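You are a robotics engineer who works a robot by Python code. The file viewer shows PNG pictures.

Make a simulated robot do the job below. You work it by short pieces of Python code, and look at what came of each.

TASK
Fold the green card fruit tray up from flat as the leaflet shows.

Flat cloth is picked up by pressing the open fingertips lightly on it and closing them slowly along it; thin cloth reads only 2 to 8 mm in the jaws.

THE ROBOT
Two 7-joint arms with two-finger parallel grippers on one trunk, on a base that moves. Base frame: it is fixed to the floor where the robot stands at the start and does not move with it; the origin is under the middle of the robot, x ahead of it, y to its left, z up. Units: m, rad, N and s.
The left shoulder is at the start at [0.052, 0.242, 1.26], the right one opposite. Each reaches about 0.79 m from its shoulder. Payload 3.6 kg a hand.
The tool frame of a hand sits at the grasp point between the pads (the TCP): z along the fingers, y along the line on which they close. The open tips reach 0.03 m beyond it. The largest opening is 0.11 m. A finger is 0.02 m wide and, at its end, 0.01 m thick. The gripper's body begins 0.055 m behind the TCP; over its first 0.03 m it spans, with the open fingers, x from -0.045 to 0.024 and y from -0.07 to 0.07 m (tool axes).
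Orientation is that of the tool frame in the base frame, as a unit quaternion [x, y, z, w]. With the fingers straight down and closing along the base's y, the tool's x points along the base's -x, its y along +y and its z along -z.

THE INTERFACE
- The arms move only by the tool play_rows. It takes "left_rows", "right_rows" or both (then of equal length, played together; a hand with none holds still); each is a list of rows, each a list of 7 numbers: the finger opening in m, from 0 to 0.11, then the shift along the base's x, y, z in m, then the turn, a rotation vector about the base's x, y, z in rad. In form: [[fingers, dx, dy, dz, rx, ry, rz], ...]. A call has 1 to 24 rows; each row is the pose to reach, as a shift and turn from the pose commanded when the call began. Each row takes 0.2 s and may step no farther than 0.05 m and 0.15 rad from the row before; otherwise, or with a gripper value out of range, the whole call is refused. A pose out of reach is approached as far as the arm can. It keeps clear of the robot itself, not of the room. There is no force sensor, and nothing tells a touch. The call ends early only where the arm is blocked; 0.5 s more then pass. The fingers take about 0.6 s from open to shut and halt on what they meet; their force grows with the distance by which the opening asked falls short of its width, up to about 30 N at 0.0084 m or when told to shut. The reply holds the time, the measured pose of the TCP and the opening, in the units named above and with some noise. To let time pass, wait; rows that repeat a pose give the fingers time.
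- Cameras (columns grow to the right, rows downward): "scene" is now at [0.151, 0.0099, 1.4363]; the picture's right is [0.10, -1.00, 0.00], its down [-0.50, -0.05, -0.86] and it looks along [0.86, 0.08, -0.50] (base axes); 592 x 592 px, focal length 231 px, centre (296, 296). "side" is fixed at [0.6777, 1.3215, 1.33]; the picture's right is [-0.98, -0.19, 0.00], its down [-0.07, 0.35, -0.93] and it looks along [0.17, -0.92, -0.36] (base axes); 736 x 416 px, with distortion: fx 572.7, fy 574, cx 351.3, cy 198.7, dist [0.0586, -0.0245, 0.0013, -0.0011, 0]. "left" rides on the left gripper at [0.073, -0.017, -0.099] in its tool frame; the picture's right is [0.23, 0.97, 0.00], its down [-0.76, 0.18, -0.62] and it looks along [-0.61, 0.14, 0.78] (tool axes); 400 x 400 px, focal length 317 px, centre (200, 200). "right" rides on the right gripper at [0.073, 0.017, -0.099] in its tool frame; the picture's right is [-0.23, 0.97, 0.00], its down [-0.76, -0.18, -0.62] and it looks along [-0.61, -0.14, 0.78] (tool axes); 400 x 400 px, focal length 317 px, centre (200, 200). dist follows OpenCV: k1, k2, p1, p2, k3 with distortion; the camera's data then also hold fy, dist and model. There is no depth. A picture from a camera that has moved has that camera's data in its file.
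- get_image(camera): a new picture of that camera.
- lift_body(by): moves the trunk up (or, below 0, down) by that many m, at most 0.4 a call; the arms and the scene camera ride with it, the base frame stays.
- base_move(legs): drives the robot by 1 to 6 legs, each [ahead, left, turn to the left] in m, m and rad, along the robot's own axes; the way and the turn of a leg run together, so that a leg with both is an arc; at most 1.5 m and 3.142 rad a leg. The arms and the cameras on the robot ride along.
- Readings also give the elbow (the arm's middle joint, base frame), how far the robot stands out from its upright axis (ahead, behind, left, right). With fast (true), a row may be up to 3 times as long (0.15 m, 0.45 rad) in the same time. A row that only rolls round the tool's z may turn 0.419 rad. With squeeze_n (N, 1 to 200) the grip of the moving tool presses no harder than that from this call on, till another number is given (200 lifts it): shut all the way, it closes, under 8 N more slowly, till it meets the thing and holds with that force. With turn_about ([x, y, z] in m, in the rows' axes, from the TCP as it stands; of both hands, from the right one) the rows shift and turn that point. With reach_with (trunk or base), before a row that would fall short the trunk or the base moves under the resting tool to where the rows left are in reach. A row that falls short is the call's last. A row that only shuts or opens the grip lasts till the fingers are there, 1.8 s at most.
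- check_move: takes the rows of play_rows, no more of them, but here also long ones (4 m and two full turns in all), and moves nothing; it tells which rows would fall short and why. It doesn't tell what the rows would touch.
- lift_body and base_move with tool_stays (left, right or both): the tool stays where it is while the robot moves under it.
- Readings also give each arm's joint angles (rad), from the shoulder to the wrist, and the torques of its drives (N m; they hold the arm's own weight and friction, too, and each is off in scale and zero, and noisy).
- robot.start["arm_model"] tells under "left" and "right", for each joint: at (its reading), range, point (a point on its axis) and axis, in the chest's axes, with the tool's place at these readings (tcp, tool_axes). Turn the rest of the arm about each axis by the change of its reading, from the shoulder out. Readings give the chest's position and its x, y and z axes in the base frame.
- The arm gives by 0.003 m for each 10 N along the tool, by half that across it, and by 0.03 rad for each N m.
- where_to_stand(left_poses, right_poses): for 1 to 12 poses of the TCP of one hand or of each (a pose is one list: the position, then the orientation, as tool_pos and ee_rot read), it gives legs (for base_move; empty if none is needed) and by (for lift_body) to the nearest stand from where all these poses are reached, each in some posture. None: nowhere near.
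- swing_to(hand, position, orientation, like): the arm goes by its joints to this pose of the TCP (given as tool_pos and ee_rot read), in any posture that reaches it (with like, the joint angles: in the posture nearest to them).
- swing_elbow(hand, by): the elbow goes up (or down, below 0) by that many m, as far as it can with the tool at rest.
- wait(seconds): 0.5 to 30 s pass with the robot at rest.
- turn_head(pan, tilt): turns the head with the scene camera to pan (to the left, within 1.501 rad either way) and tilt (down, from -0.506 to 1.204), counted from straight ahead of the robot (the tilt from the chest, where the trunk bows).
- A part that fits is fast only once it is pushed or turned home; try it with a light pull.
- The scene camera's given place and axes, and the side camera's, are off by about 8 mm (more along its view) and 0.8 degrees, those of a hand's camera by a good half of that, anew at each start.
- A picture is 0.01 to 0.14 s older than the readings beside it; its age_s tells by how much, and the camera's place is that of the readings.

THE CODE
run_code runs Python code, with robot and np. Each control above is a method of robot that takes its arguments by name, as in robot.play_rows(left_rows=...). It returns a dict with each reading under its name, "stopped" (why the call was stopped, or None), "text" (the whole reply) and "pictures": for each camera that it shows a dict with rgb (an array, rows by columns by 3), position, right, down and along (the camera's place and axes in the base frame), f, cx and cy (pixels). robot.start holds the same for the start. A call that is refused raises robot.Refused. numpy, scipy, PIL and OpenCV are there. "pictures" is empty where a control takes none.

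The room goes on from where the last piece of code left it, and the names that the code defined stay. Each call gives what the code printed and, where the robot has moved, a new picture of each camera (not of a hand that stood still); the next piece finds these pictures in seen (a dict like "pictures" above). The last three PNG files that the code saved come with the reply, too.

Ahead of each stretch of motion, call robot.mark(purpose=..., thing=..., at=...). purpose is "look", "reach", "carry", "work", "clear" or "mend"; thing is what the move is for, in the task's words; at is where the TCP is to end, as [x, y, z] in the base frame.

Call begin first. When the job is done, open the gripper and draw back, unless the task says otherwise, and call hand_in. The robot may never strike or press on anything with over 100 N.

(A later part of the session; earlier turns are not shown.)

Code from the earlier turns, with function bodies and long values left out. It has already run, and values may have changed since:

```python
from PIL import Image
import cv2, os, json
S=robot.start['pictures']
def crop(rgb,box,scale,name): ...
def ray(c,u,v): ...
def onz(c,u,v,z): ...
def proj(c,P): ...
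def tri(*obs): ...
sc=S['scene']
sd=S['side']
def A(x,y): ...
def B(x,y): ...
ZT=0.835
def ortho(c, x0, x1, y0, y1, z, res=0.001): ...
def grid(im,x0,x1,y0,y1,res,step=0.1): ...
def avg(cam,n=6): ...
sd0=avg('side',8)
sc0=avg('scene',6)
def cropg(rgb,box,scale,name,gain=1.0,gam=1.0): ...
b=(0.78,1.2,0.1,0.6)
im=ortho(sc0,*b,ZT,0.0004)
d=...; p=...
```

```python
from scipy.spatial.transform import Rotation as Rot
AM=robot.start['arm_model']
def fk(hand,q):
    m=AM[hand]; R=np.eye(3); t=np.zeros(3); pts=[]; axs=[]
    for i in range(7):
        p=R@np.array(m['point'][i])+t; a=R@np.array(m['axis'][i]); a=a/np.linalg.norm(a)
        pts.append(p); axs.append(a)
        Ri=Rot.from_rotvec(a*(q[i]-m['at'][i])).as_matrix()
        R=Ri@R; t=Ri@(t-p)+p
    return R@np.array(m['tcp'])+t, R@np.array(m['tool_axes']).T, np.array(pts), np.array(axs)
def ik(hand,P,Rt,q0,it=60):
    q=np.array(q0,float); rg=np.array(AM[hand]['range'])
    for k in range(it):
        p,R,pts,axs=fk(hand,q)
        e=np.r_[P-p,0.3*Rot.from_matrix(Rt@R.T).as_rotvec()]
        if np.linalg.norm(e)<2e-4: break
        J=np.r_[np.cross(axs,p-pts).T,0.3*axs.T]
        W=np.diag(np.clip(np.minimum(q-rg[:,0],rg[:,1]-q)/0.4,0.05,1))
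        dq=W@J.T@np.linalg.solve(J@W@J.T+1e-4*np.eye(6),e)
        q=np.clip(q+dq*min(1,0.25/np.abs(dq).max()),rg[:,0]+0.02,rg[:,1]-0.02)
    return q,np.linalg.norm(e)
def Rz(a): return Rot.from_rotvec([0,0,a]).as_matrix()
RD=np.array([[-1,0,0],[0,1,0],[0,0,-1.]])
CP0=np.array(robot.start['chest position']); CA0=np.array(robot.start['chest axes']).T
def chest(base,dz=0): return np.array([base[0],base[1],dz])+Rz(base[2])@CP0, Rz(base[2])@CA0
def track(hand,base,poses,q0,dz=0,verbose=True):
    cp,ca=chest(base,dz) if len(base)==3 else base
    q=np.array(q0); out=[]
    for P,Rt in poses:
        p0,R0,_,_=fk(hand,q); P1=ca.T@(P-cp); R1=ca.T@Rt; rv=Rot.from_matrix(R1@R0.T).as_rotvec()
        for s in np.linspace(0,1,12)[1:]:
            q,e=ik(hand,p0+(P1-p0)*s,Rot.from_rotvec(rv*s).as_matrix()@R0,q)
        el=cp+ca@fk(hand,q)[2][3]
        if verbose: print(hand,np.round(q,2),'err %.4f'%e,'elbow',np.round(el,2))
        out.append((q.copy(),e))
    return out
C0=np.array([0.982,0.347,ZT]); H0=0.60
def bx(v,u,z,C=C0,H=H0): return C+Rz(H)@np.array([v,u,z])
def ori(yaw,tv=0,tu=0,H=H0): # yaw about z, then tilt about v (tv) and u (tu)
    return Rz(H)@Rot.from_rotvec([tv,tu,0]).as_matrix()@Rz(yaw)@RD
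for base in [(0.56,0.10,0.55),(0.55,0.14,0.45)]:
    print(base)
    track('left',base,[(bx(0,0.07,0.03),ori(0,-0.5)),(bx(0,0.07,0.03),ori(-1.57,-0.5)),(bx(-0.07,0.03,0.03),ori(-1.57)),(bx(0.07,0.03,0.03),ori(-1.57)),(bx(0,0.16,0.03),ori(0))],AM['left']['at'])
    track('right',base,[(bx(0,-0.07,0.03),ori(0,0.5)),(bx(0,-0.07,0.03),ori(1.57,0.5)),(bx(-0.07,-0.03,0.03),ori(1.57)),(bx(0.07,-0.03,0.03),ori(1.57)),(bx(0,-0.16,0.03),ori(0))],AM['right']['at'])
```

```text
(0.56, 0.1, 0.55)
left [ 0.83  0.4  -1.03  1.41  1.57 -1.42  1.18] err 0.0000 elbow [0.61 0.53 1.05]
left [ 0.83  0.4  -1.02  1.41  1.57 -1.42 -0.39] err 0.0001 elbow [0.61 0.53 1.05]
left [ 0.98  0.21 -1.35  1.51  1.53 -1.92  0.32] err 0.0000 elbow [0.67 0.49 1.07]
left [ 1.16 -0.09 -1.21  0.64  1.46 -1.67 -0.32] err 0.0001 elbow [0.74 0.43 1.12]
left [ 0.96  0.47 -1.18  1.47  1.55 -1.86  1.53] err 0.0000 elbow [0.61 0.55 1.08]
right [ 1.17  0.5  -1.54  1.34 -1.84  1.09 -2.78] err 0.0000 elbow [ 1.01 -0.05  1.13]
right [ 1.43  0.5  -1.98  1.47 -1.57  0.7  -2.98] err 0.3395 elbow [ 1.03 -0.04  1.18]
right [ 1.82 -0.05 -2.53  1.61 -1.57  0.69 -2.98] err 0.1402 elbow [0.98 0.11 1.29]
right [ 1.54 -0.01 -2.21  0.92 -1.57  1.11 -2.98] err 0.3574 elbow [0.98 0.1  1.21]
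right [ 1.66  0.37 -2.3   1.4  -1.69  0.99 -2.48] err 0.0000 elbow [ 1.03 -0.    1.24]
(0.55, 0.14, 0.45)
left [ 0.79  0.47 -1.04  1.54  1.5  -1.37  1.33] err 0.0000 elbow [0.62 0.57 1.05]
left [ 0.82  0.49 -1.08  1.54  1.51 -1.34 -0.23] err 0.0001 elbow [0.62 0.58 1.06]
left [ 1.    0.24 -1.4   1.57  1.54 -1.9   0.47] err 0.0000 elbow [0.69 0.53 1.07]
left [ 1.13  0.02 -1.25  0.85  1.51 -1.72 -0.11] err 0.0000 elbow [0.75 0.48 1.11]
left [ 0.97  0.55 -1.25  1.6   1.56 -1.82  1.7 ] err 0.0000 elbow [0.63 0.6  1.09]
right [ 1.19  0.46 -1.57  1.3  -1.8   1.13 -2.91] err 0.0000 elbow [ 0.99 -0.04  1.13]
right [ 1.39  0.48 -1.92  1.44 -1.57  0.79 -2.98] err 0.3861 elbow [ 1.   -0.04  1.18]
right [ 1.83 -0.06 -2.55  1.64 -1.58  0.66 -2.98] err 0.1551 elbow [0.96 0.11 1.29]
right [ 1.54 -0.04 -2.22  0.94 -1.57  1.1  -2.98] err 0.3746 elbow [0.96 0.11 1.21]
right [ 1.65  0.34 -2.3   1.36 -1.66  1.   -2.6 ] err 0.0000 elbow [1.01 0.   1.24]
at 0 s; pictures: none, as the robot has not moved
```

```python
robot.mark(purpose="look",thing="green card fruit tray",at=[0.5461,-0.0049,1.1273])
r=robot.turn_head(pan=0.0,tilt=0.95)
print(r['text'])
print('leaflet corner',tri((sd,291,55),(sc,335.8,254.5)))
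rng=np.random.default_rng(0)
base=(0.55,0.14,0.5)
cp,ca=chest(base); rg=np.array(AM['right']['range'])
sol=[]
for i in range(60):
    q,e=ik('right',ca.T@(bx(0,-0.07,0.03)-cp),ca.T@ori(0,0.3),rng.uniform(rg[:,0],rg[:,1]),150)
    if e<1e-3: sol.append(q)
for q in sorted(sol,key=lambda q:(np.sign(q[5]),q[2])): print(np.round(q,2),np.round(cp+ca@fk('right',q)[2][3],2))
```

```text
time: 1.3
left_tool_pos: [0.4874, 0.2693, 1.0721]
left_ee_rot: [-0.024, 1.0, 0.0, 0.0]
left_finger_gap: 0.1098
left_joint angles: [1.398, 0.852, -1.203, 1.721, 2.201, -2.197, 1.649]
left_joint torques: [14.14, 1.72, 6.96, 1.13, -0.03, 0.0, 0.05]
left_elbow: [0.2711, 0.4596, 1.2134]
right_tool_pos: [0.5462, -0.0045, 1.1271]
right_ee_rot: [-0.024, 1.0, -0.001, -0.001]
right_finger_gap: 0.1099
right_joint angles: [1.871, 0.044, -1.752, 1.033, -1.89, 1.859, -2.815]
right_joint torques: [19.77, 1.96, 7.69, -0.67, -0.08, 0.14, -0.02]
right_elbow: [0.3596, -0.2256, 1.3205]
trunk travel left (down, up): [-0.375, 0.388]
robot x, y, heading: [0.0003, 0.0026, -0.0]
stands out: [0.601, 0.326, 0.533, 0.3]
chest position: [0.0323, -0.0002, 1.2628]
chest axes: [[0.996, 0.0, -0.0892], [0.0, 1.0, -0.0002], [0.0892, 0.0002, 0.996]]
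head pan, tilt: [0.0, 0.948]
leaflet corner (array([ 1.0812, -0.0651,  1.1302]), [0.027022535090622378, 0.027022535090622257])
[ 1.75  0.2  -2.55  1.4   2.53 -0.55  0.63] [1.01 0.06 1.27]
[ 1.71  0.25 -2.45  1.4   2.38 -0.61  0.74] [1.01 0.05 1.26]
[ 1.71  0.25 -2.45  1.4   2.38 -0.61  0.75] [1.01 0.05 1.25]
[ 1.7   0.26 -2.44  1.4   2.36 -0.63  0.76] [1.01 0.04 1.25]
[ 1.45  0.44 -1.97  1.4   1.95 -0.98  1.05] [ 1.01 -0.01  1.19]
[ 1.38  0.46 -1.85  1.4   1.89 -1.06  1.08] [ 1.01 -0.01  1.17]
[ 1.34  0.47 -1.79  1.39  1.86 -1.11  1.09] [ 1.01 -0.02  1.16]
[ 1.19  0.48 -1.55  1.39  1.77 -1.28  1.14] [ 1.   -0.03  1.13]
[ 0.52 -0.25  0.02  1.4   0.93 -2.33  0.87] [0.81 0.09 1.  ]
[ 0.52 -0.26  0.03  1.4   0.92 -2.33  0.86] [0.81 0.1  1.  ]
[ 0.53 -0.29  0.07  1.4   0.87 -2.34  0.83] [0.8 0.1 1. ]
[ 0.53 -0.33  0.13  1.4   0.81 -2.33  0.78] [0.8  0.11 1.01]
[ 0.54 -0.38  0.19  1.4   0.73 -2.33  0.72] [0.79 0.12 1.01]
[ 0.54 -0.38  0.19  1.4   0.73 -2.33  0.72] [0.79 0.12 1.01]
[ 1.71  0.26 -2.44  1.4  -1.09  0.62 -2.7 ] [1.01 0.05 1.25]
[ 1.67  0.3  -2.36  1.4  -1.23  0.68 -2.66] [1.01 0.03 1.24]
[ 1.12  0.48 -1.44  1.4  -2.19  1.37 -2.76] [ 0.99 -0.03  1.12]
[ 0.9   0.41 -1.08  1.39 -2.52  1.64 -2.95] [ 0.96 -0.03  1.07]
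[ 0.87  0.4  -1.02  1.39 -2.58  1.68 -2.98] [ 0.95 -0.03  1.06]
[ 0.87  0.4  -1.02  1.39 -2.58  1.68 -2.98] [ 0.95 -0.03  1.06]
[ 0.56  0.01 -0.31  1.39  2.81  2.21  2.64] [0.85 0.04 1.  ]
[ 0.53 -0.34  0.14  1.39  2.21  2.33  2.18] [0.8  0.11 1.01]
[ 0.53 -0.35  0.15  1.39  2.2   2.33  2.18] [0.8  0.12 1.01]
[ 0.53 -0.35  0.15  1.39  2.2   2.33  2.18] [0.8  0.12 1.01]
[ 0.54 -0.36  0.17  1.39  2.18  2.33  2.16] [0.79 0.12 1.01]
[ 0.54 -0.38  0.19  1.4   2.15  2.33  2.14] [0.79 0.12 1.01]
[ 0.54 -0.38  0.19  1.39  2.15  2.32  2.14] [0.79 0.12 1.01]
at 1 s; pictures: scene, side
```

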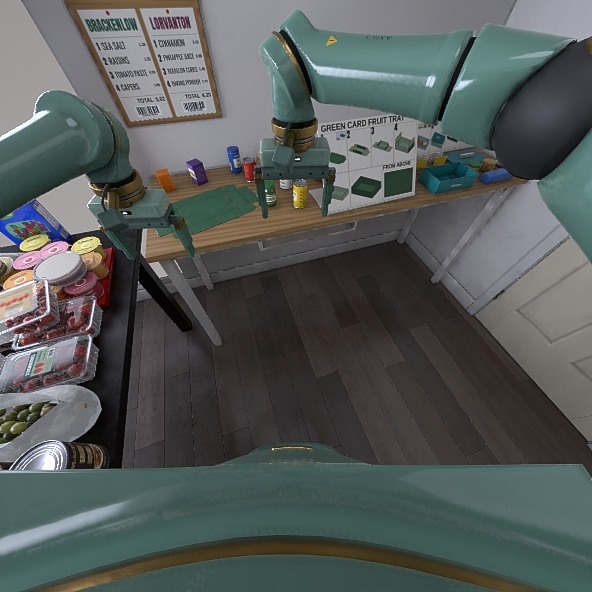

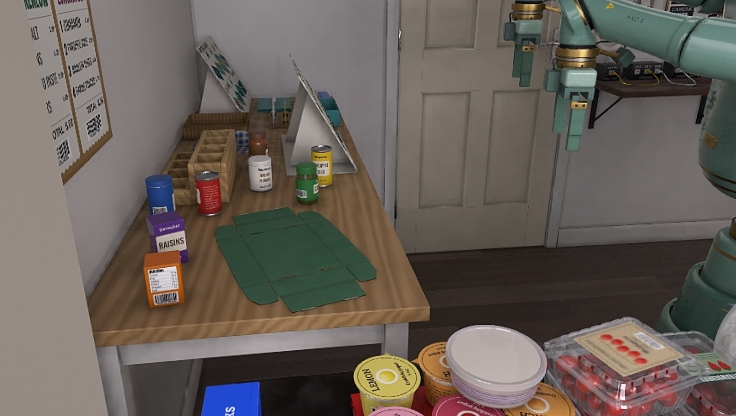

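```python
sc1=avg('scene',8)
print({k:v for k,v in sc1.items() if k!='rgb'})
cropg(sc1['rgb'],(305,108,425,218),11,'a.png',1.3)
cropg(sc1['rgb'],(190,425,400,485),6,'b.png',1.6)
for z in (0.2,0.3,0.5): print(z,onz(sc1,296,443,z),onz(sc1,225,462,z),onz(sc1,365,462,z))
print('leg',onz(sc1,219,345,0),'black leg',onz(sc1,187,330,0))
print('black edge',[onz(sc1,u,v,0.72) for u,v in [(139,256),(122,465)]])
```

```text
{'position': array([0.131 , 0.0001, 1.3982]), 'right': array([-0.0008, -1.    ,  0.0002]), 'down': array([-0.8124,  0.0006, -0.5831]), 'along': array([ 0.5831, -0.0006, -0.8124]), 'f': 231.4, 'cx': 296.0, 'cy': 296.0, 'age_s': 0.027}
0.2 [ 0.1989 -0.0001  0.2   ] [0.1315 0.2986 0.2   ] [ 0.1311 -0.2904  0.2   ]
0.3 [ 0.1932 -0.0001  0.3   ] [0.1315 0.2737 0.3   ] [ 0.1311 -0.2661  0.3   ]
0.5 [ 0.1819 -0.0001  0.5   ] [0.1314 0.2239 0.5   ] [ 0.131  -0.2177  0.5   ]
leg [0.7455 0.4965 0.    ] black leg [0.8535 0.7326 0.    ]
black edge [array([0.821 , 0.6459, 0.72  ]), array([0.1257, 0.4118, 0.72  ])]
at 1 s; pictures: a.png, b.png
```

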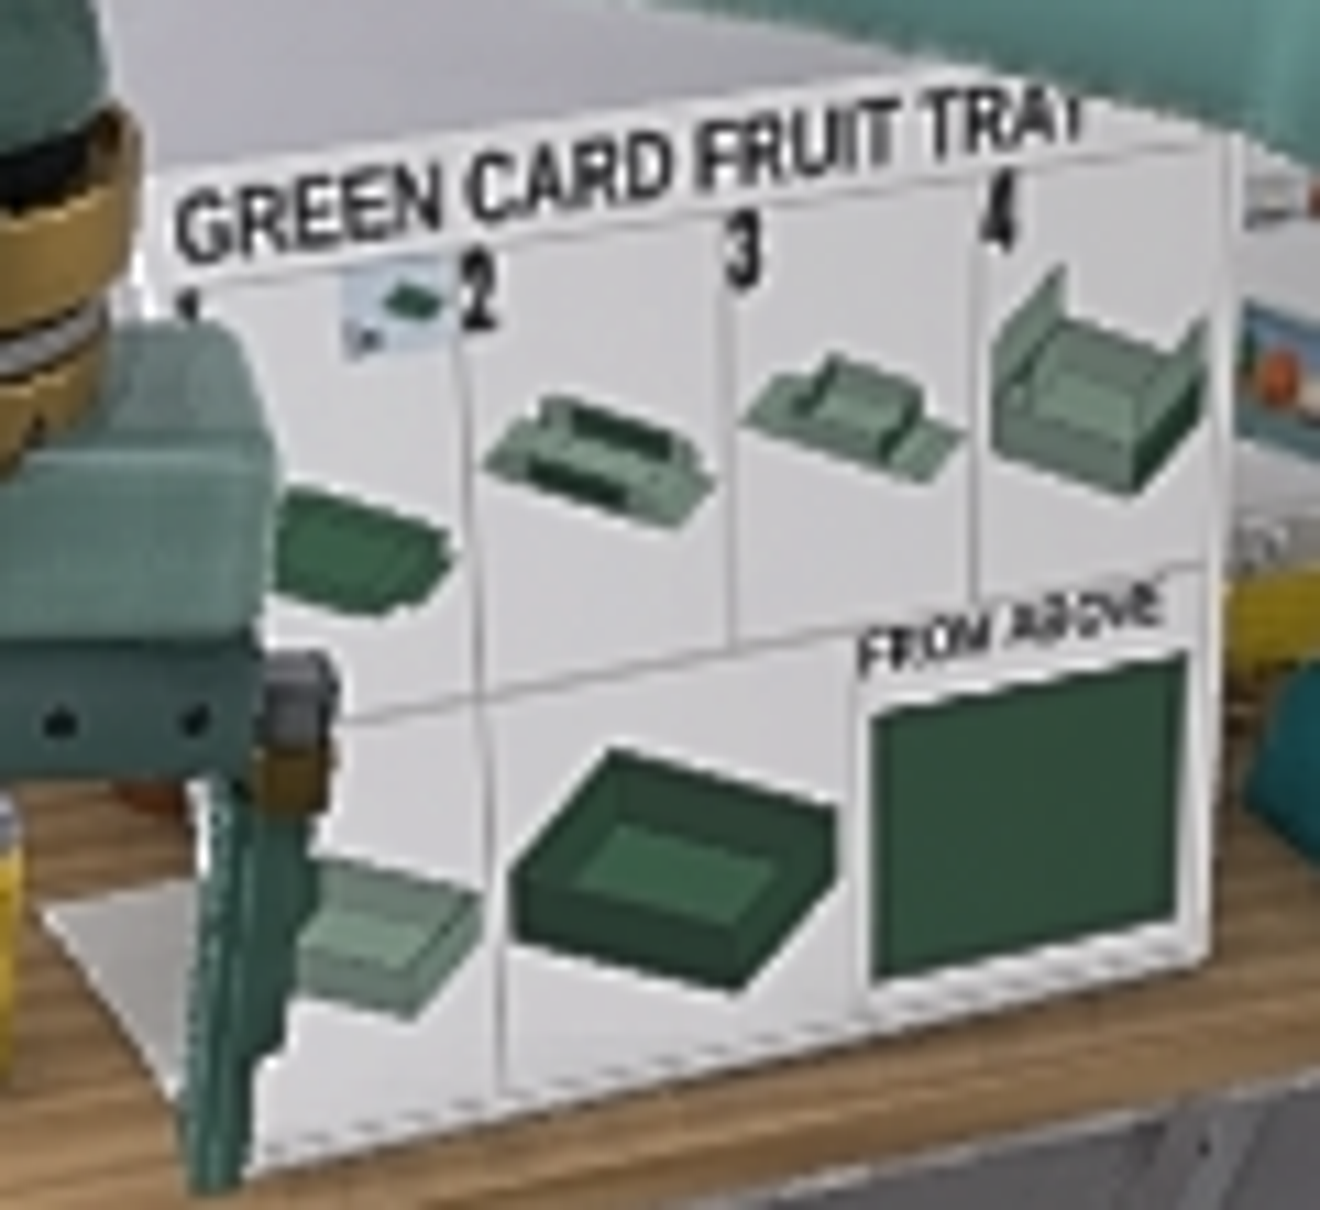

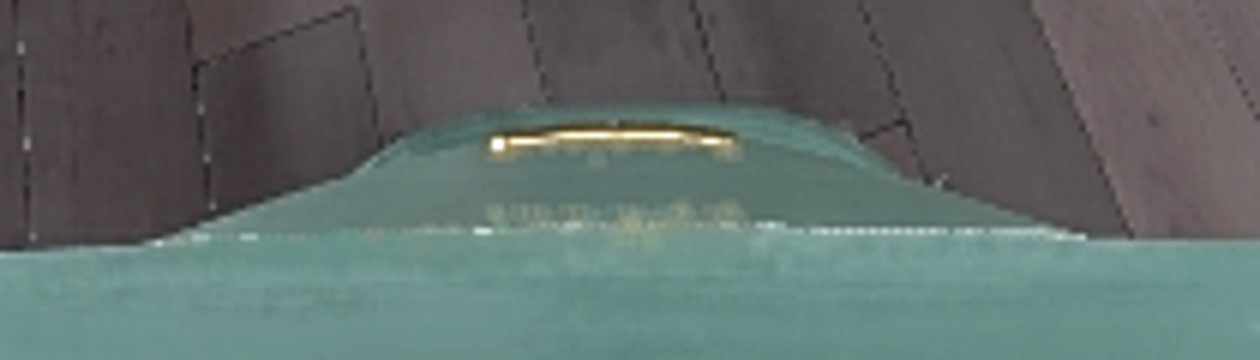

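```python
print('leaflet corner',tri((sd,291,55),(sc1,318,124)),'bottom',tri((sd,357,170),(sc1,327,215)))
base=(0.56,0.16,0.48)
def torobot(base,P,R): return Rz(-base[2])@(P-np.array([base[0],base[1],0])), Rz(-base[2])@R
Pr,Rr=bx(0,-0.11,0.17),ori(np.pi/2,0.35)
print(Rr[:,2],Rr[:,0])
cp,ca=chest(base)
for q0 in ([1.5,0.42,-2.05,1.4,2.0,-0.9,2.5],[1.3,0.42,-1.6,1.4,1.8,-1.2,2.5]):
    q,e=ik('right',ca.T@(Pr-cp),ca.T@Rr,q0); print(q,e,cp+ca@fk('right',q)[2][3])
    track('right',base,[(bx(0,-0.05,0.03),ori(np.pi/2,0.35)),(bx(0.07,-0.15,0.04),ori(np.pi/2,0.0)),(bx(0,-0.17,0.03),ori(0)),(bx(0,-0.08,0.1),ori(0,-0.3))],q)
track('left',base,[(bx(0.0,0.06,0.17),ori(-1.57)),(bx(0.075,0.04,0.03),ori(-1.57)),(bx(-0.075,0.04,0.03),ori(-1.57)),(bx(0,0.16,0.03),ori(0)),(bx(0,0.05,0.03),ori(-1.57,-0.35))],AM['left']['at'])
```

```text
leaflet corner (array([ 1.085 , -0.0773,  1.1253]), [0.03018312999173794, 0.0301831299917382]) bottom (array([ 0.9322, -0.125 ,  0.8449]), [0.007079723028401567, 0.007079723028401487])
[-0.1936  0.283  -0.9394] [ 0.5304 -0.7753 -0.3429]
[ 1.4963  0.7224 -1.5925  1.7059  2.0751 -1.4163 -0.3517] 5.8062539165463185e-05 [ 1.0243 -0.0792  1.2195]
right [ 1.23  0.49 -1.65  1.46  1.78 -1.17 -0.44] err 0.0000 elbow [ 1.01 -0.02  1.14]
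right [ 1.36  0.4  -1.72  1.12  1.84 -1.44 -0.5 ] err 0.0000 elbow [1.01 0.02 1.17]
right [ 1.43  0.59 -1.91  1.5   1.76 -1.3   1.23] err 0.0002 elbow [ 1.02 -0.04  1.19]
right [ 1.64  0.24 -2.02  1.52  1.96 -1.67  1.7 ] err 0.0000 elbow [1.01 0.07 1.24]
[ 1.2661  0.6979 -1.2744  1.7056  2.0167 -1.6594 -0.2517] 1.4323765030527147e-06 [ 1.0136 -0.0788  1.1706]
right [ 1.02  0.48 -1.32  1.46  1.68 -1.41 -0.4 ] err 0.0000 elbow [ 0.98 -0.03  1.09]
right [ 1.19  0.4  -1.39  1.12  1.68 -1.65 -0.47] err 0.0000 elbow [1.   0.01 1.13]
right [ 1.16  0.62 -1.49  1.5   1.65 -1.59  1.26] err 0.0001 elbow [ 1.   -0.06  1.13]
right [ 1.4   0.31 -1.68  1.52  1.87 -2.02  1.8 ] err 0.0000 elbow [1.01 0.05 1.18]
left [ 1.17  0.22 -1.15  1.61  1.97 -2.36  0.65] err 0.0000 elbow [0.72 0.56 1.13]
left [ 1.02 -0.04 -1.04  0.89  1.34 -1.85 -0.09] err 0.0000 elbow [0.74 0.48 1.09]
left [ 0.78  0.15 -1.17  1.62  1.45 -2.17  0.5 ] err 0.0000 elbow [0.67 0.51 1.03]
left [ 0.72  0.39 -0.93  1.63  1.47 -2.14  1.74] err 0.0002 elbow [0.62 0.57 1.03]
left [ 0.76  0.27 -0.98  1.51  1.38 -1.67 -0.04] err 0.0000 elbow [0.65 0.55 1.03]
at 1 s; pictures: none, as the robot has not moved
```

```python
base=(0.56,0.20,0.40)
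Pr,Rr=bx(0,-0.10,0.17),ori(np.pi/2,0.35)
cp,ca=chest(base)
q,e=ik('right',ca.T@(Pr-cp),ca.T@Rr,[1.5,0.55,-1.75,1.6,2.05,-1.2,-0.35]); print(q,e,cp+ca@fk('right',q)[2][3])
P0,R0=torobot(base,Pr,Rr); print(P0)
robot.mark(purpose="reach",thing="green card fruit tray",at=P0.tolist())
r=robot.swing_to(hand='right',position=P0.tolist(),orientation=Rot.from_matrix(R0).as_quat().tolist(),like=q.tolist())
print(r['text'])
if r['stopped'] is None:
    robot.mark(purpose="reach",thing="green card fruit tray",at=Pr.tolist())
    r=robot.base_move(legs=[[0.592,0.082,0.40]])
    print(r['text'])
```

```text
[ 1.5988  0.6904 -1.7342  1.7136  2.1259 -1.3293 -0.4445] 6.263715986209599e-05 [ 1.0082 -0.065   1.2408]
[ 0.4658 -0.1269  1.005 ]
time: 6.9
left_tool_pos: [0.4874, 0.2692, 1.0722]
left_ee_rot: [-0.024, 1.0, 0.0, 0.0]
left_finger_gap: 0.1098
left_joint angles: [1.391, 0.85, -1.201, 1.719, 2.194, -2.196, 1.646]
left_joint torques: [14.18, 2.21, 6.95, 1.13, -0.03, -0.02, 0.04]
left_elbow: [0.2689, 0.4594, 1.2137]
right_tool_pos: [0.4654, -0.1275, 1.0056]
right_ee_rot: [0.763, -0.622, -0.137, -0.111]
right_finger_gap: 0.1099
right_joint angles: [1.571, 0.696, -1.696, 1.714, 2.121, -1.356, -0.438]
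right_joint torques: [16.96, 1.54, 9.43, 1.32, 0.13, 0.49, -0.03]
right_elbow: [0.3092, -0.4187, 1.2369]
trunk travel left (down, up): [-0.375, 0.388]
robot x, y, heading: [0.0003, 0.0026, -0.0]
stands out: [0.541, 0.326, 0.533, 0.488]
chest position: [0.0321, 0.0007, 1.2633]
chest axes: [[0.9961, 0.0, -0.088], [0.0, 1.0, -0.0001], [0.088, 0.0001, 0.9961]]
head pan, tilt: [0.0, 0.948]
time: 14.5
left_tool_pos: [0.9015, 0.6253, 1.0712]
left_ee_rot: [-0.216, 0.976, 0.0, -0.001]
left_finger_gap: 0.1098
left_joint angles: [1.391, 0.85, -1.201, 1.719, 2.194, -2.196, 1.646]
left_joint torques: [14.39, 1.9, 6.83, 1.11, -0.01, -0.04, 0.07]
left_elbow: [0.6302, 0.7189, 1.2131]
right_tool_pos: [1.0322, 0.2499, 1.0068]
right_ee_rot: [0.868, -0.464, -0.156, -0.083]
right_finger_gap: 0.1099
right_joint angles: [1.571, 0.696, -1.696, 1.714, 2.121, -1.356, -0.44]
right_joint torques: [16.78, 1.43, 9.55, 1.25, 0.12, 0.4, -0.04]
right_elbow: [0.9957, -0.082, 1.2351]
trunk travel left (down, up): [-0.377, 0.386]
robot x, y, heading: [0.5493, 0.191, 0.387]
stands out: [0.542, 0.285, 0.532, 0.488]
chest position: [0.5829, 0.2042, 1.2626]
chest axes: [[0.9224, 0.376, -0.0884], [-0.3774, 0.926, 0.0002], [0.0819, 0.0331, 0.9961]]
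head pan, tilt: [0.0, 0.948]
at 15 s; pictures: scene, right, left, side
```

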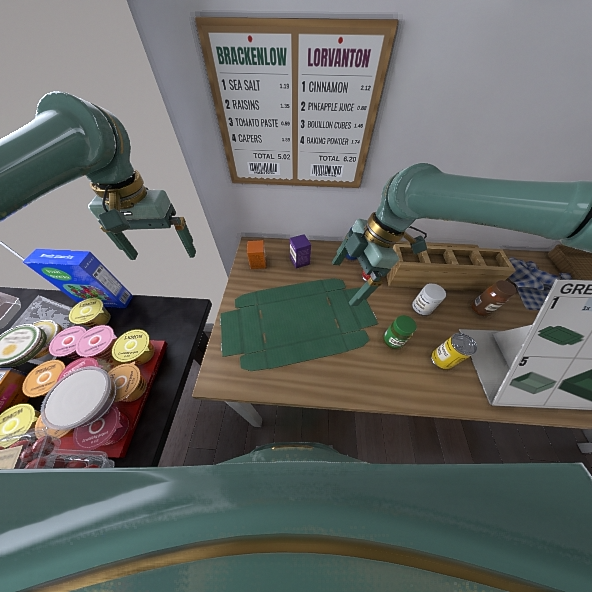

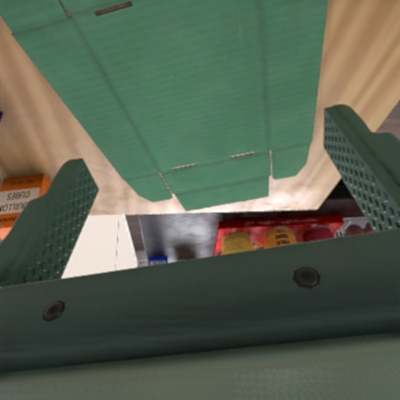

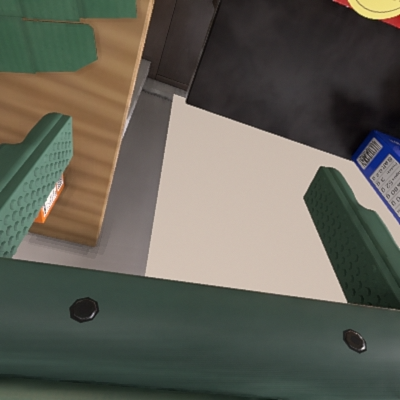

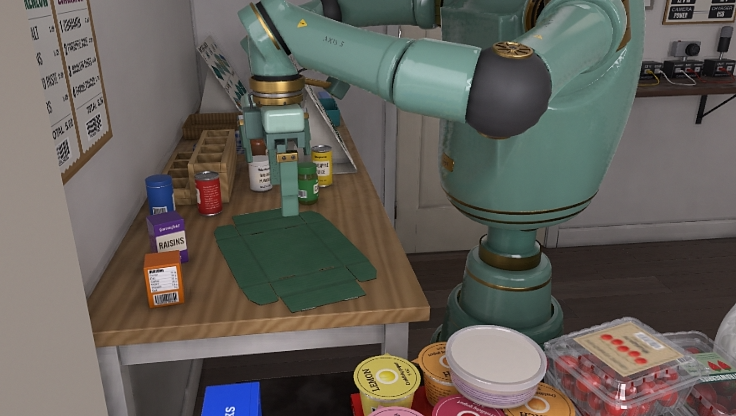

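```python
sc2=avg('scene',6)
cropg(sc2['rgb'],(485,275,592,415),8,'a.png',1.2)
CMD={}
def meas(r,h): return np.array(r[h+'_tool_pos']),Rot.from_quat(r[h+'_ee_rot']).as_matrix()
def resync(r,hands=('left','right')):
    for h in hands:
        p,R=meas(r,h); CMD[h]=[p,R,CMD[h][2] if h in CMD else 0.11]
resync(r)
LAST={'r':r}
def rows_of(h,poses):
    p0,R0,g0=CMD[h]
    return [[float(np.clip(g,0,0.11))]+(np.array(p)-p0).tolist()+Rot.from_matrix(R@R0.T).as_rotvec().tolist() for p,R,g in poses]
def seg(a,b,n=None,ds=0.035,da=0.12,ease=False):
    (p0,R0,g0),(p1,R1,g1)=a,b
    rv=Rot.from_matrix(R1@R0.T).as_rotvec()
    if n is None: n=max(1,int(np.ceil(max(np.linalg.norm(np.array(p1)-p0)/ds,np.linalg.norm(rv)/da))))
    out=[]
    for i in range(1,n+1):
        s=i/n
        if ease: s=s+0.5*s*(1-s)*(1 if ease is True else ease)
        out.append((p0+(np.array(p1)-p0)*s,Rot.from_rotvec(rv*s).as_matrix()@R0,g0+(g1-g0)*s))
    return out
def path(h,wps,start=None,**k):
    cur=tuple(CMD[h]) if start is None else start; out=[]
    for w in wps:
        n=w[3] if len(w)>3 else None
        out+=seg(cur,w[:3],n,**k); cur=tuple(w[:3])
    return out
def tobox(P): return Rz(-BOX['H'])@(np.array(P)-BOX['C'])
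BOX={'C':C0.copy(),'H':H0}
def W(v,u,z): return BOX['C']+Rz(BOX['H'])@np.array([v,u,z])
def O(yaw,tv=0,tu=0): return ori(yaw,tv,tu,BOX['H'])
def report(r):
    for h in ('left','right'):
        p,R=meas(r,h)
        print(h,'tip(v,u,z)',np.round(tobox(p+0.03*R[:,2])*1000,1),'meas-cmd mm',np.round(Rz(-BOX['H'])@(p-CMD[h][0])*1000,1),'rot',np.round(Rz(-BOX['H'])@Rot.from_matrix(R@CMD[h][1].T).as_rotvec(),3),'gap',r[h+'_finger_gap'],'elbow',r[h+'_elbow'])
        print('   q',r[h+'_joint angles'],'tau',r[h+'_joint torques'])
    print('t',r['time'],'stopped',r['stopped'],'chest',r['chest position'])
def play(left=None,right=None,quiet=False,**kw):
    n=max(len(left or []),len(right or []))
    L=list(left)+[left[-1]]*(n-len(left)) if left else None
    Rr=list(right)+[right[-1]]*(n-len(right)) if right else None
    nch=int(np.ceil(n/24)); step=int(np.ceil(n/nch))
    for i in range(0,n,step):
        a={}
        if L: a['left_rows']=rows_of('left',L[i:i+step])
        if Rr: a['right_rows']=rows_of('right',Rr[i:i+step])
        r=robot.play_rows(**a,**kw); LAST['r']=r
        if L: CMD['left']=list(L[i:i+step][-1])
        if Rr: CMD['right']=list(Rr[i:i+step][-1])
        if r['stopped'] is not None:
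            print('STOPPED',r['text']); break
    if not quiet: report(r)
    return r
def tip(v,u,z,R,g,n=None,fy=0.0):
    # pose whose fingertip point (tool y offset fy) is at box coords
    p=W(v,u,z)-R@np.array([0,fy,0.03])
    return (p,R,g) if n is None else (p,R,g,n)
L=path('left',[tip(0.03,0.07,0.13,O(-np.pi/2),0.11)])
print(len(L), robot.check_move(left_rows=rows_of('left',L))['text'][:400])
robot.mark(purpose="reach",thing="far long wall of the tray",at=L[-1][0].tolist())
r=play(left=L)
```

```text
12 every row is in reach
left tip(v,u,z) [ 28.9  70.1 129.3] meas-cmd mm [-1.1  0.2 -0.7] rot [-0.002 -0.001  0.001] gap 0.1098 elbow [0.7403, 0.595, 1.1254]
   q [1.161, 0.278, -1.141, 1.583, 1.922, -2.302, 0.621] tau [15.5, -0.81, 6.36, 3.34, -0.12, 0.06, 0.1]
right tip(v,u,z) [-13.8 -97.9 144. ] meas-cmd mm [-0.5  0.2  0.3] rot [-0.002 -0.001  0.002] gap 0.1099 elbow [0.9957, -0.082, 1.2351]
   q [1.571, 0.696, -1.696, 1.714, 2.121, -1.356, -0.438] tau [16.61, 1.62, 9.99, 1.54, 0.14, 0.46, -0.11]
t 17.4 stopped None chest [0.5817, 0.2036, 1.2635]
at 17 s; pictures: scene, left, side, a.png
```

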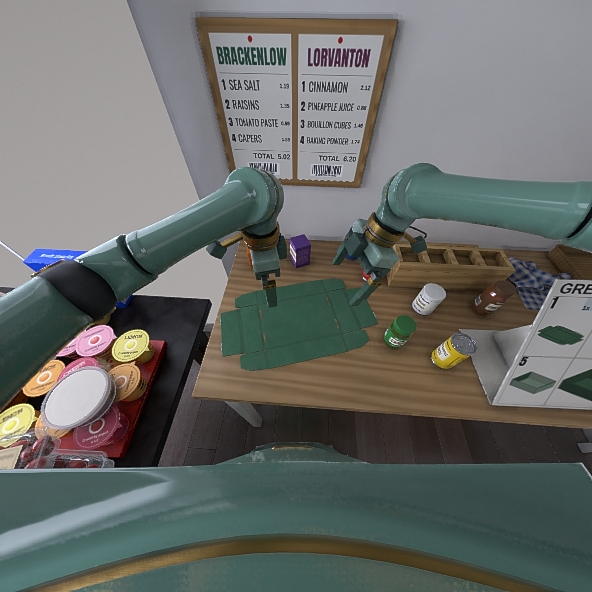

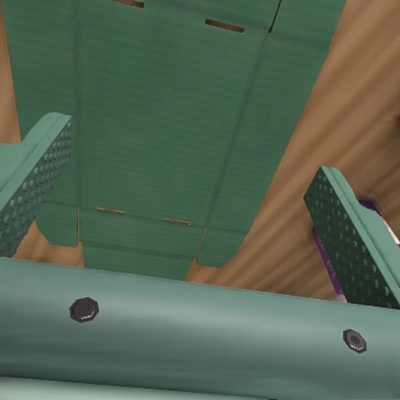

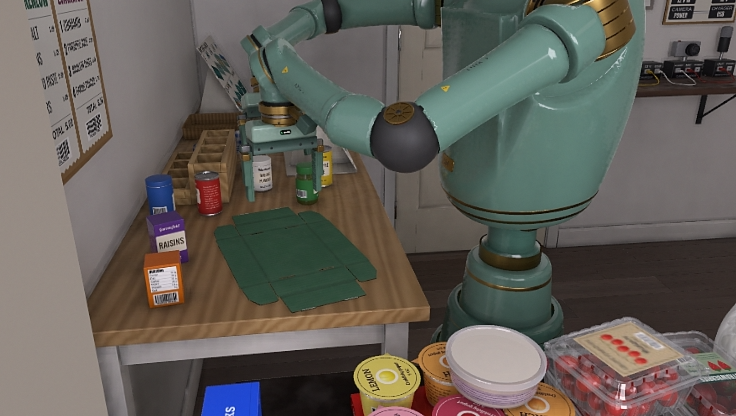

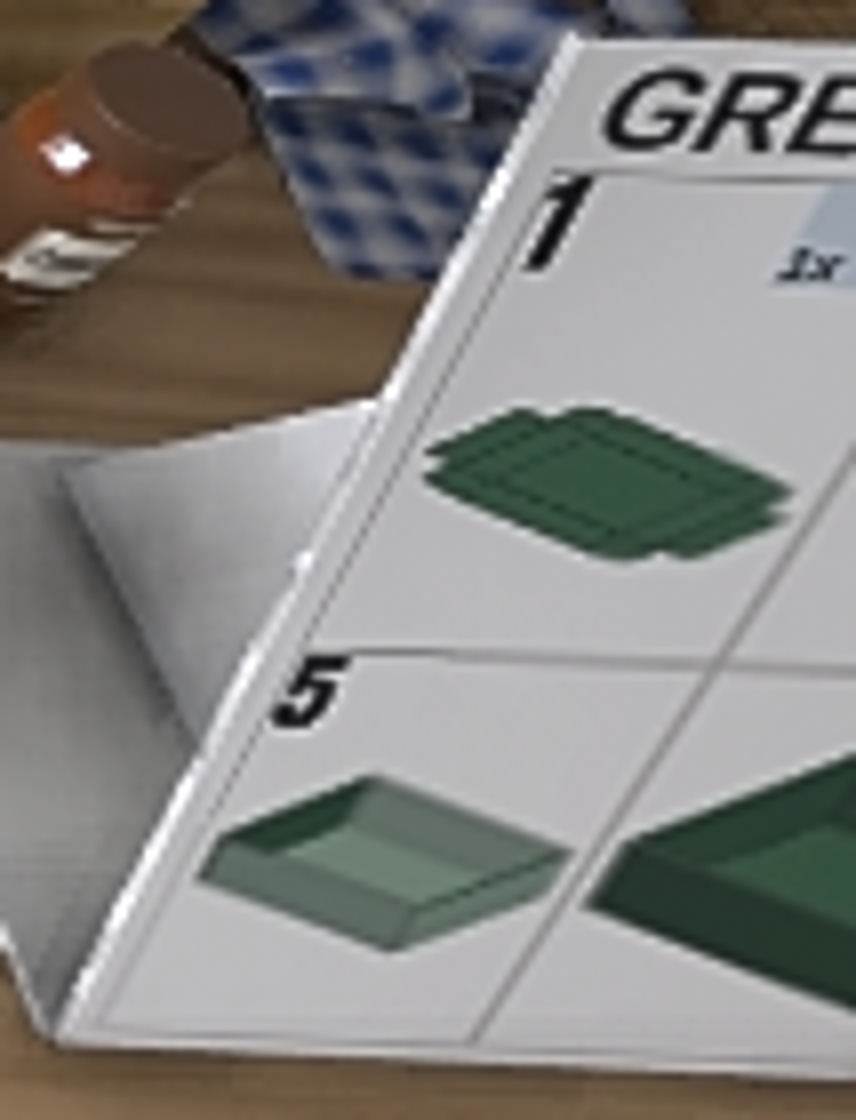

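```python
def avg(cam,n=5):
    ims=[];ps=[];ax=[];tp=[];tq=[]
    for i in range(n):
        r=robot.get_image(camera=cam); c=r['pictures'][cam]; ims.append(c['rgb'].astype(float)); ps.append(c['position']); ax.append([c['right'],c['down'],c['along']])
    c=dict(c); c['rgb']=np.clip(np.mean(ims,0)+0.5,0,255).astype(np.uint8); c['position']=np.mean(ps,0); a=np.mean(ax,0); c['right'],c['down'],c['along']=a; c['name']=cam
    return c
l1=avg('left'); r1=avg('right'); sc3=avg('scene'); sd1=avg('side')
print(robot.get_image(camera='left').keys())
def show(c,box,scale,name,gain=1.6,pts=None,lines=None,ticks=20):
    a=np.clip(c['rgb']*gain,0,255).astype(np.uint8)
    im=np.array(Image.fromarray(a).crop(box).resize((int((box[2]-box[0])*scale),int((box[3]-box[1])*scale)),Image.BICUBIC))
    f=lambda p:(int(round((p[0]-box[0])*scale*16)),int(round((p[1]-box[1])*scale*16)))
    if lines is not None:
        for ln in lines:
            for i in range(len(ln)-1):
                if np.all(np.abs(ln[i:i+2])<3000): cv2.line(im,f(ln[i]),f(ln[i+1]),(255,0,0),1,cv2.LINE_AA,4)
    if pts is not None:
        for p in pts: cv2.circle(im,f(p),3*16,(255,255,0),1,cv2.LINE_AA,4)
    Image.fromarray(im).save(name)
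show(l1,(0,0,400,300),3.5,'a.png',1.7)
show(r1,(0,0,400,300),3.5,'b.png',1.4)
show(sc3,(210,260,390,380),8,'c.png',1.7)
```

```text
dict_keys(['stopped', 'text', 'taken', 'pictures'])
at 17 s; pictures: a.png, b.png, c.png
```

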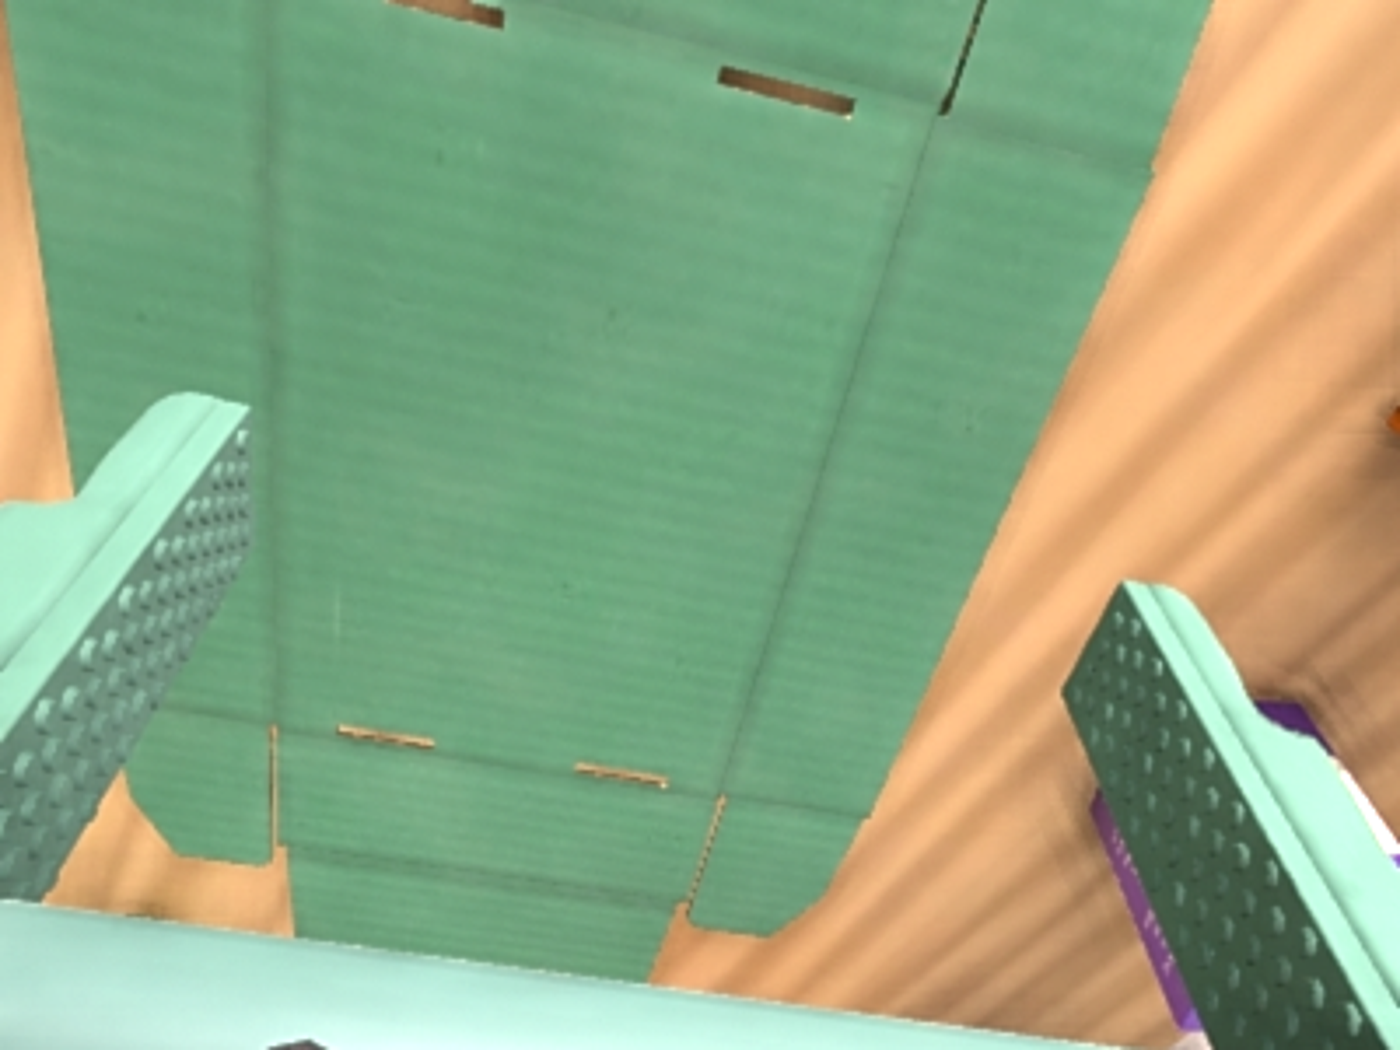

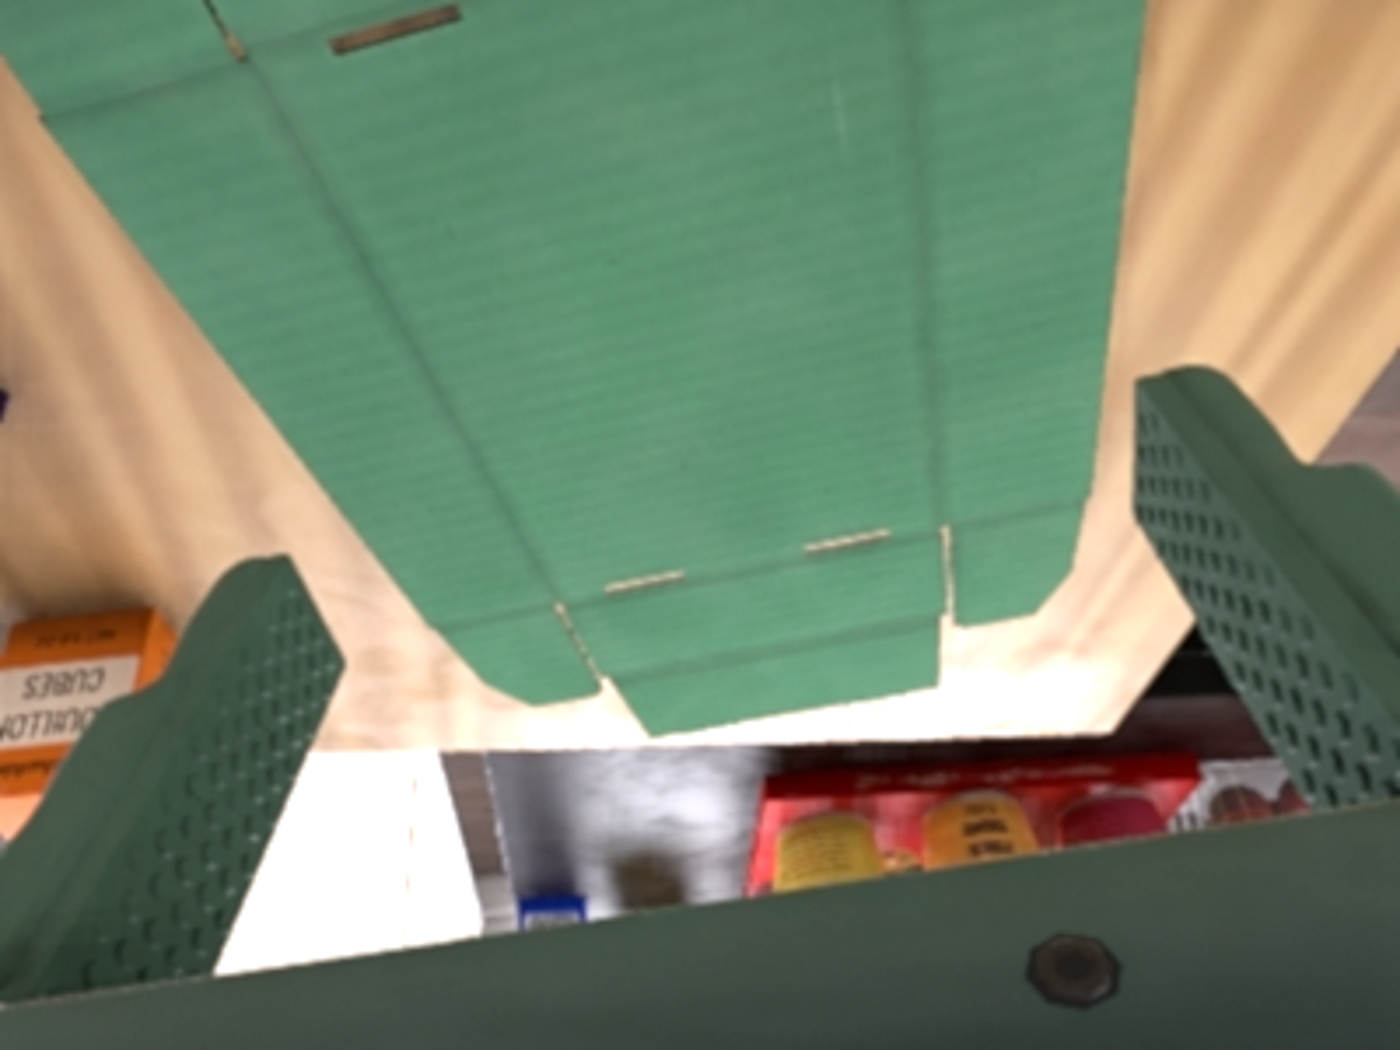

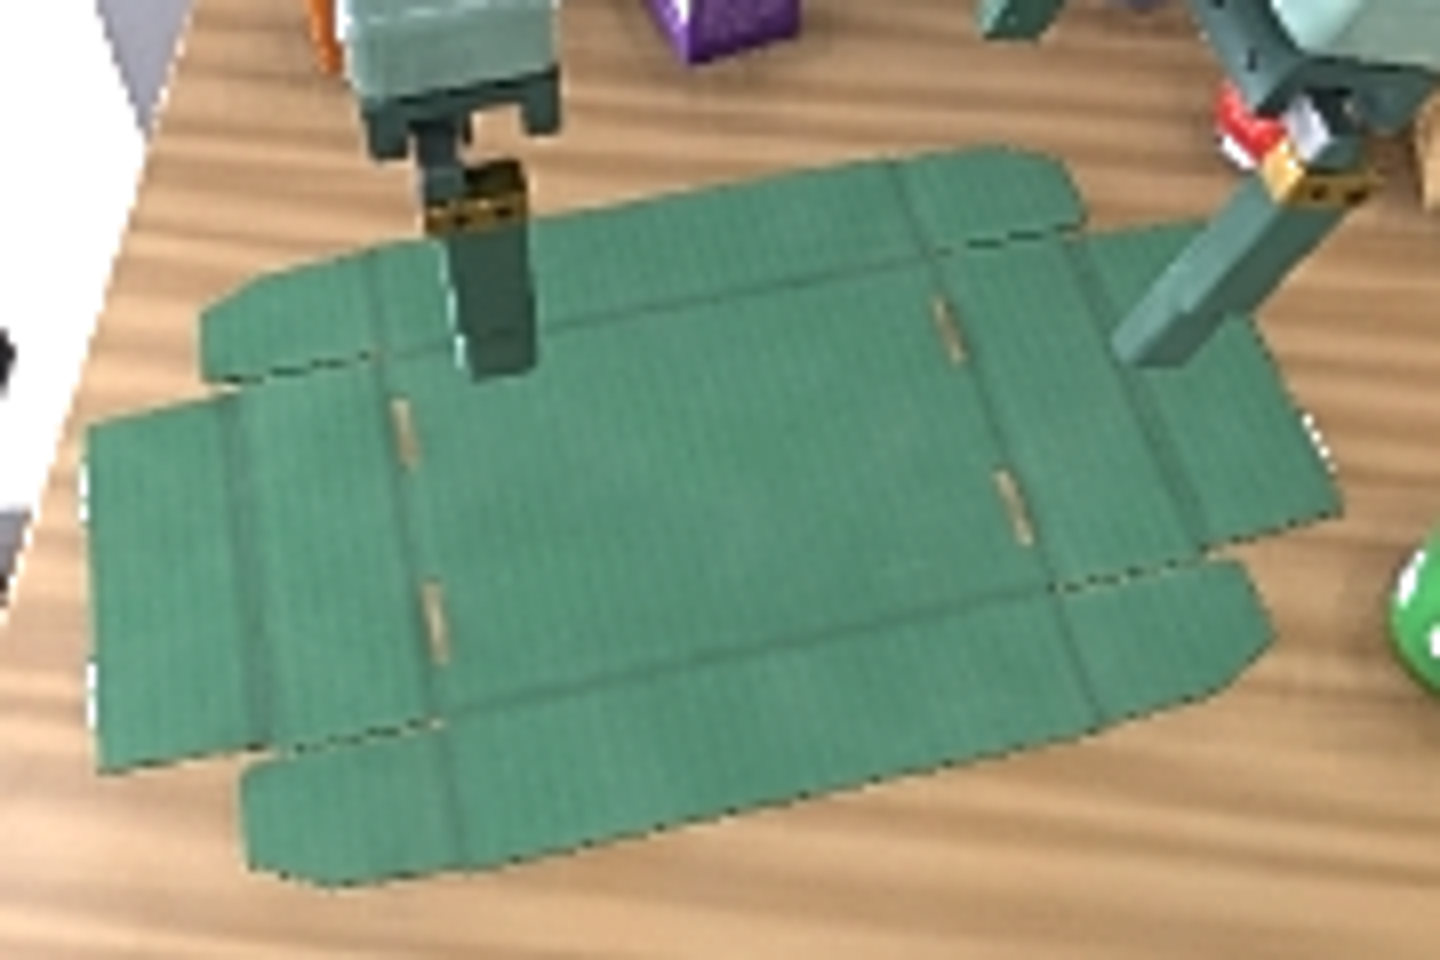

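```python
from scipy.optimize import least_squares
def camR(c): return np.array([c['right'],c['down'],c['along']]).T
CAL={k:np.zeros(6) for k in ('left','right','scene','side')}
def fix(c,cal=None,name=None):
    if c.get('fixed'): return c
    cal=CAL[name or c['name']] if cal is None else cal
    R=camR(c); U,_,Vt=np.linalg.svd(R); R=U@Vt
    R2=R@Rot.from_rotvec(cal[3:]).as_matrix(); d=dict(c)
    d['position']=np.array(c['position'])+R@cal[:3]; d['right'],d['down'],d['along']=R2.T; d['fixed']=True; return d
sd0['name']='side'; sc1['name']='scene'
F=['root','wall','so','si','inner','outer','chs','che']
def ob(c,off,sca,l): return [(c,n,sv,su,off[0]+x/sca,off[1]+y/sca) for n,sv,su,x,y in l]
OB=ob(l1,(0,0),3.5,[('root',1,1,945,113),('root',1,-1,722,797),('root',-1,-1,274,726),('wall',1,1,1155,175),('wall',1,-1,871,818),('si',1,1,720,74),('so',1,1,853,109),('si',-1,1,504,18),('so',-1,-1,338,730),('si',-1,-1,434,744),('si',1,-1,576,767),('so',1,-1,667,783),('outer',-1,-1,279,846),('outer',1,-1,686,905),('che',-1,-1,174,855),('che',1,-1,768,937),('chs',1,-1,826,894),('chs',-1,-1,128,793)])
OB+=ob(r1,(0,0),3.5,[('root',1,-1,242,59),('root',1,1,560,604),('root',-1,1,945,526),('wall',1,-1,40,119),('wall',1,1,436,630),('wall',-1,1,1091,497),('so',1,-1,333,47),('si',1,-1,460,12),('so',1,1,606,590),('si',1,1,684,575),('si',-1,1,806,549),('so',-1,1,889,535),('inner',1,1,651,736),('inner',-1,1,939,685),('che',1,1,530,706),('che',-1,1,1037,612),('chs',-1,1,1074,568),('chs',1,1,484,684)])
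OB+=ob(sc3,(210,260),8,[('root',1,1,381,355),('root',-1,1,441,722),('root',1,-1,936,251),('root',-1,-1,1050,590),('wall',1,1,372,247),('wall',-1,1,466,870),('wall',1,-1,895,160),('wall',-1,-1,1104,729),('so',1,1,399,398),('si',1,1,411,470),('si',-1,1,431,583),('so',-1,1,443,664),('so',1,-1,938,297),('si',1,-1,959,364),('si',-1,-1,1003,472),('so',-1,-1,1027,544),('inner',1,1,86,428),('inner',-1,1,99,774),('inner',-1,-1,1343,515),('che',1,1,200,315),('che',-1,1,248,866),('che',-1,-1,1277,636)])
OB+=ob(sd0,(205,198),8,[('root',1,-1,288,303),('root',-1,-1,810,207),('root',1,1,515,675),('root',-1,1,1118,541),('wall',1,-1,88,343),('wall',-1,-1,990,179),('wall',1,1,280,723),('wall',-1,1,1305,502),('so',1,-1,362,293),('si',1,-1,470,273),('si',-1,-1,640,242),('so',-1,-1,752,222),('so',1,1,595,646),('si',1,1,722,620),('si',-1,1,915,578),('so',-1,1,1033,552),('inner',1,-1,217,148),('inner',-1,-1,665,69),('inner',1,1,698,916),('inner',-1,1,1290,771),('che',1,1,440,857),('che',-1,1,1373,641)])
def toolavg(n=8):
    pass
PL=meas(LAST['r'],'left'); PR=meas(LAST['r'],'right')
FO=[(l1,PL,(0.01,-0.0549,0.03),249/3.5,406/3.5),(l1,PL,(-0.01,-0.0549,0.03),250/3.5,548/3.5),(l1,PL,(0.01,0.0549,0.03),1122/3.5,581/3.5),(l1,PL,(-0.01,0.0549,0.03),1062/3.5,692/3.5),
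    (r1,PR,(0.01,-0.0549,0.03),288/3.5,555/3.5),(r1,PR,(-0.01,-0.0549,0.03),346/3.5,662/3.5),(r1,PR,(0.01,0.0549,0.03),1136/3.5,381/3.5),(r1,PR,(-0.01,0.0549,0.03),1135/3.5,520/3.5)]
D0=np.array([[.073,.107],[.123,.107],[.055,.103],[.025,.103],[.07,.21],[.072,.157],[.12,.15],[.1,.168]])
names=['left','right','scene','side']
def unpack(x): return x[:3],x[3],x[4:20].reshape(8,2),{n:x[20+6*i:26+6*i] for i,n in enumerate(names)}
def res(x):
    C,H,D,cal=unpack(x); out=[]; cc={}
    for c,n,sv,su,u,v in OB:
        if id(c) not in cc: cc[id(c)]=fix(c,cal[c['name']])
        d=D[F.index(n)]; P=C+Rz(H)@np.array([sv*d[0],su*d[1],0]); out+=list((proj(cc[id(c)],P)[0]-[u,v])/0.5)
    for c,(p,R),t,u,v in FO:
        out+=list((proj(fix(c,cal[c['name']]),p+R@np.array(t))[0]-[u,v])/0.8)
    for n in names:
        s=0.55 if n in('left','right') else 1
        out+=list(cal[n]/(s*np.array([.005,.005,.008,.009,.009,.009])))
    return np.array(out)
x0=np.r_[C0,H0,D0.ravel(),np.zeros(24)]
sol=least_squares(res,x0,x_scale=0.01); C,H,D,cal=unpack(sol.x)
cov=np.linalg.inv(sol.jac.T@sol.jac)
print(C,H,np.sqrt(np.diag(cov))[:4]); print(dict(zip(F,np.round(D*1000,1).tolist()))); print(cal)
rr=res(sol.x); print(np.std(rr[:2*len(OB)])*0.5, np.round(rr[2*len(OB):2*len(OB)+16]*0.8,1))
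CAL.update({k:v.copy() for k,v in cal.items()})
```

```text
[0.9846 0.3522 0.8234] 0.6034337647265772 [0.0003 0.0003 0.0009 0.0019]
{'root': [71.2, 103.2], 'wall': [121.1, 102.4], 'so': [51.9, 100.2], 'si': [22.6, 100.2], 'inner': [64.8, 210.2], 'outer': [70.5, 157.2], 'chs': [117.8, 142.3], 'che': [105.0, 168.1]}
{'left': array([ 0.0001, -0.0047,  0.0051, -0.0021, -0.0006,  0.0075]), 'right': array([-0.0003,  0.0041,  0.0005,  0.0022, -0.0038, -0.0078]), 'scene': array([ 0.0053,  0.0015,  0.0158, -0.0042,  0.0042,  0.0026]), 'side': array([ 0.0015,  0.0009,  0.0119, -0.0119, -0.0025,  0.0052])}
0.32868846778178445 [ 0.3 -0.6  1.2  0.4 -0.1 -0.8 -1.2  1.  -0.3 -0.6  1.   2.3  0.1 -1.2 -0.2  0.4]
at 17 s; pictures: none, as the robot has not moved
```

```python
BOX['C']=C.copy(); BOX['H']=H
def fingerlines(p,R,g):
    L=[]
    for s in (-1,1):
        y0=s*g/2; y1=s*(g/2+0.01)
        L.append([(0.01,y0,0.03),(-0.01,y0,0.03),(-0.01,y1,0.03),(0.01,y1,0.03),(0.01,y0,0.03)])
        for x in (0.01,-0.01):
            L.append([(x,y0,0.03),(x,y0,-0.04)]); L.append([(x,y1,0.03),(x,y1,0.005)])
    return [np.array([p+R@np.array(t) for t in l]) for l in L]
def hands(r=None):
    r=r or LAST['r']; out=[]
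    for h in ('left','right'): out+=fingerlines(*meas(r,h),r[h+'_finger_gap'])
    return out
def over(c,box,scale,name,L3,gain=1.6):
    cf=fix(c); Ls=[]
    for l in L3:
        l=np.array(l); pts=np.concatenate([np.linspace(l[i],l[i+1],6) for i in range(len(l)-1)])
        dep=(pts-cf['position'])@cf['along']; pts=pts[dep>0.02]
        if len(pts)>1: Ls.append(proj(cf,pts))
    show(c,box,scale,name,gain,lines=Ls)
over(sd1,(230,120,350,220),10,'a.png',hands())
over(sc3,(245,230,405,320),8,'b.png',hands())
```

```text
at 17 s; pictures: a.png, b.png
```

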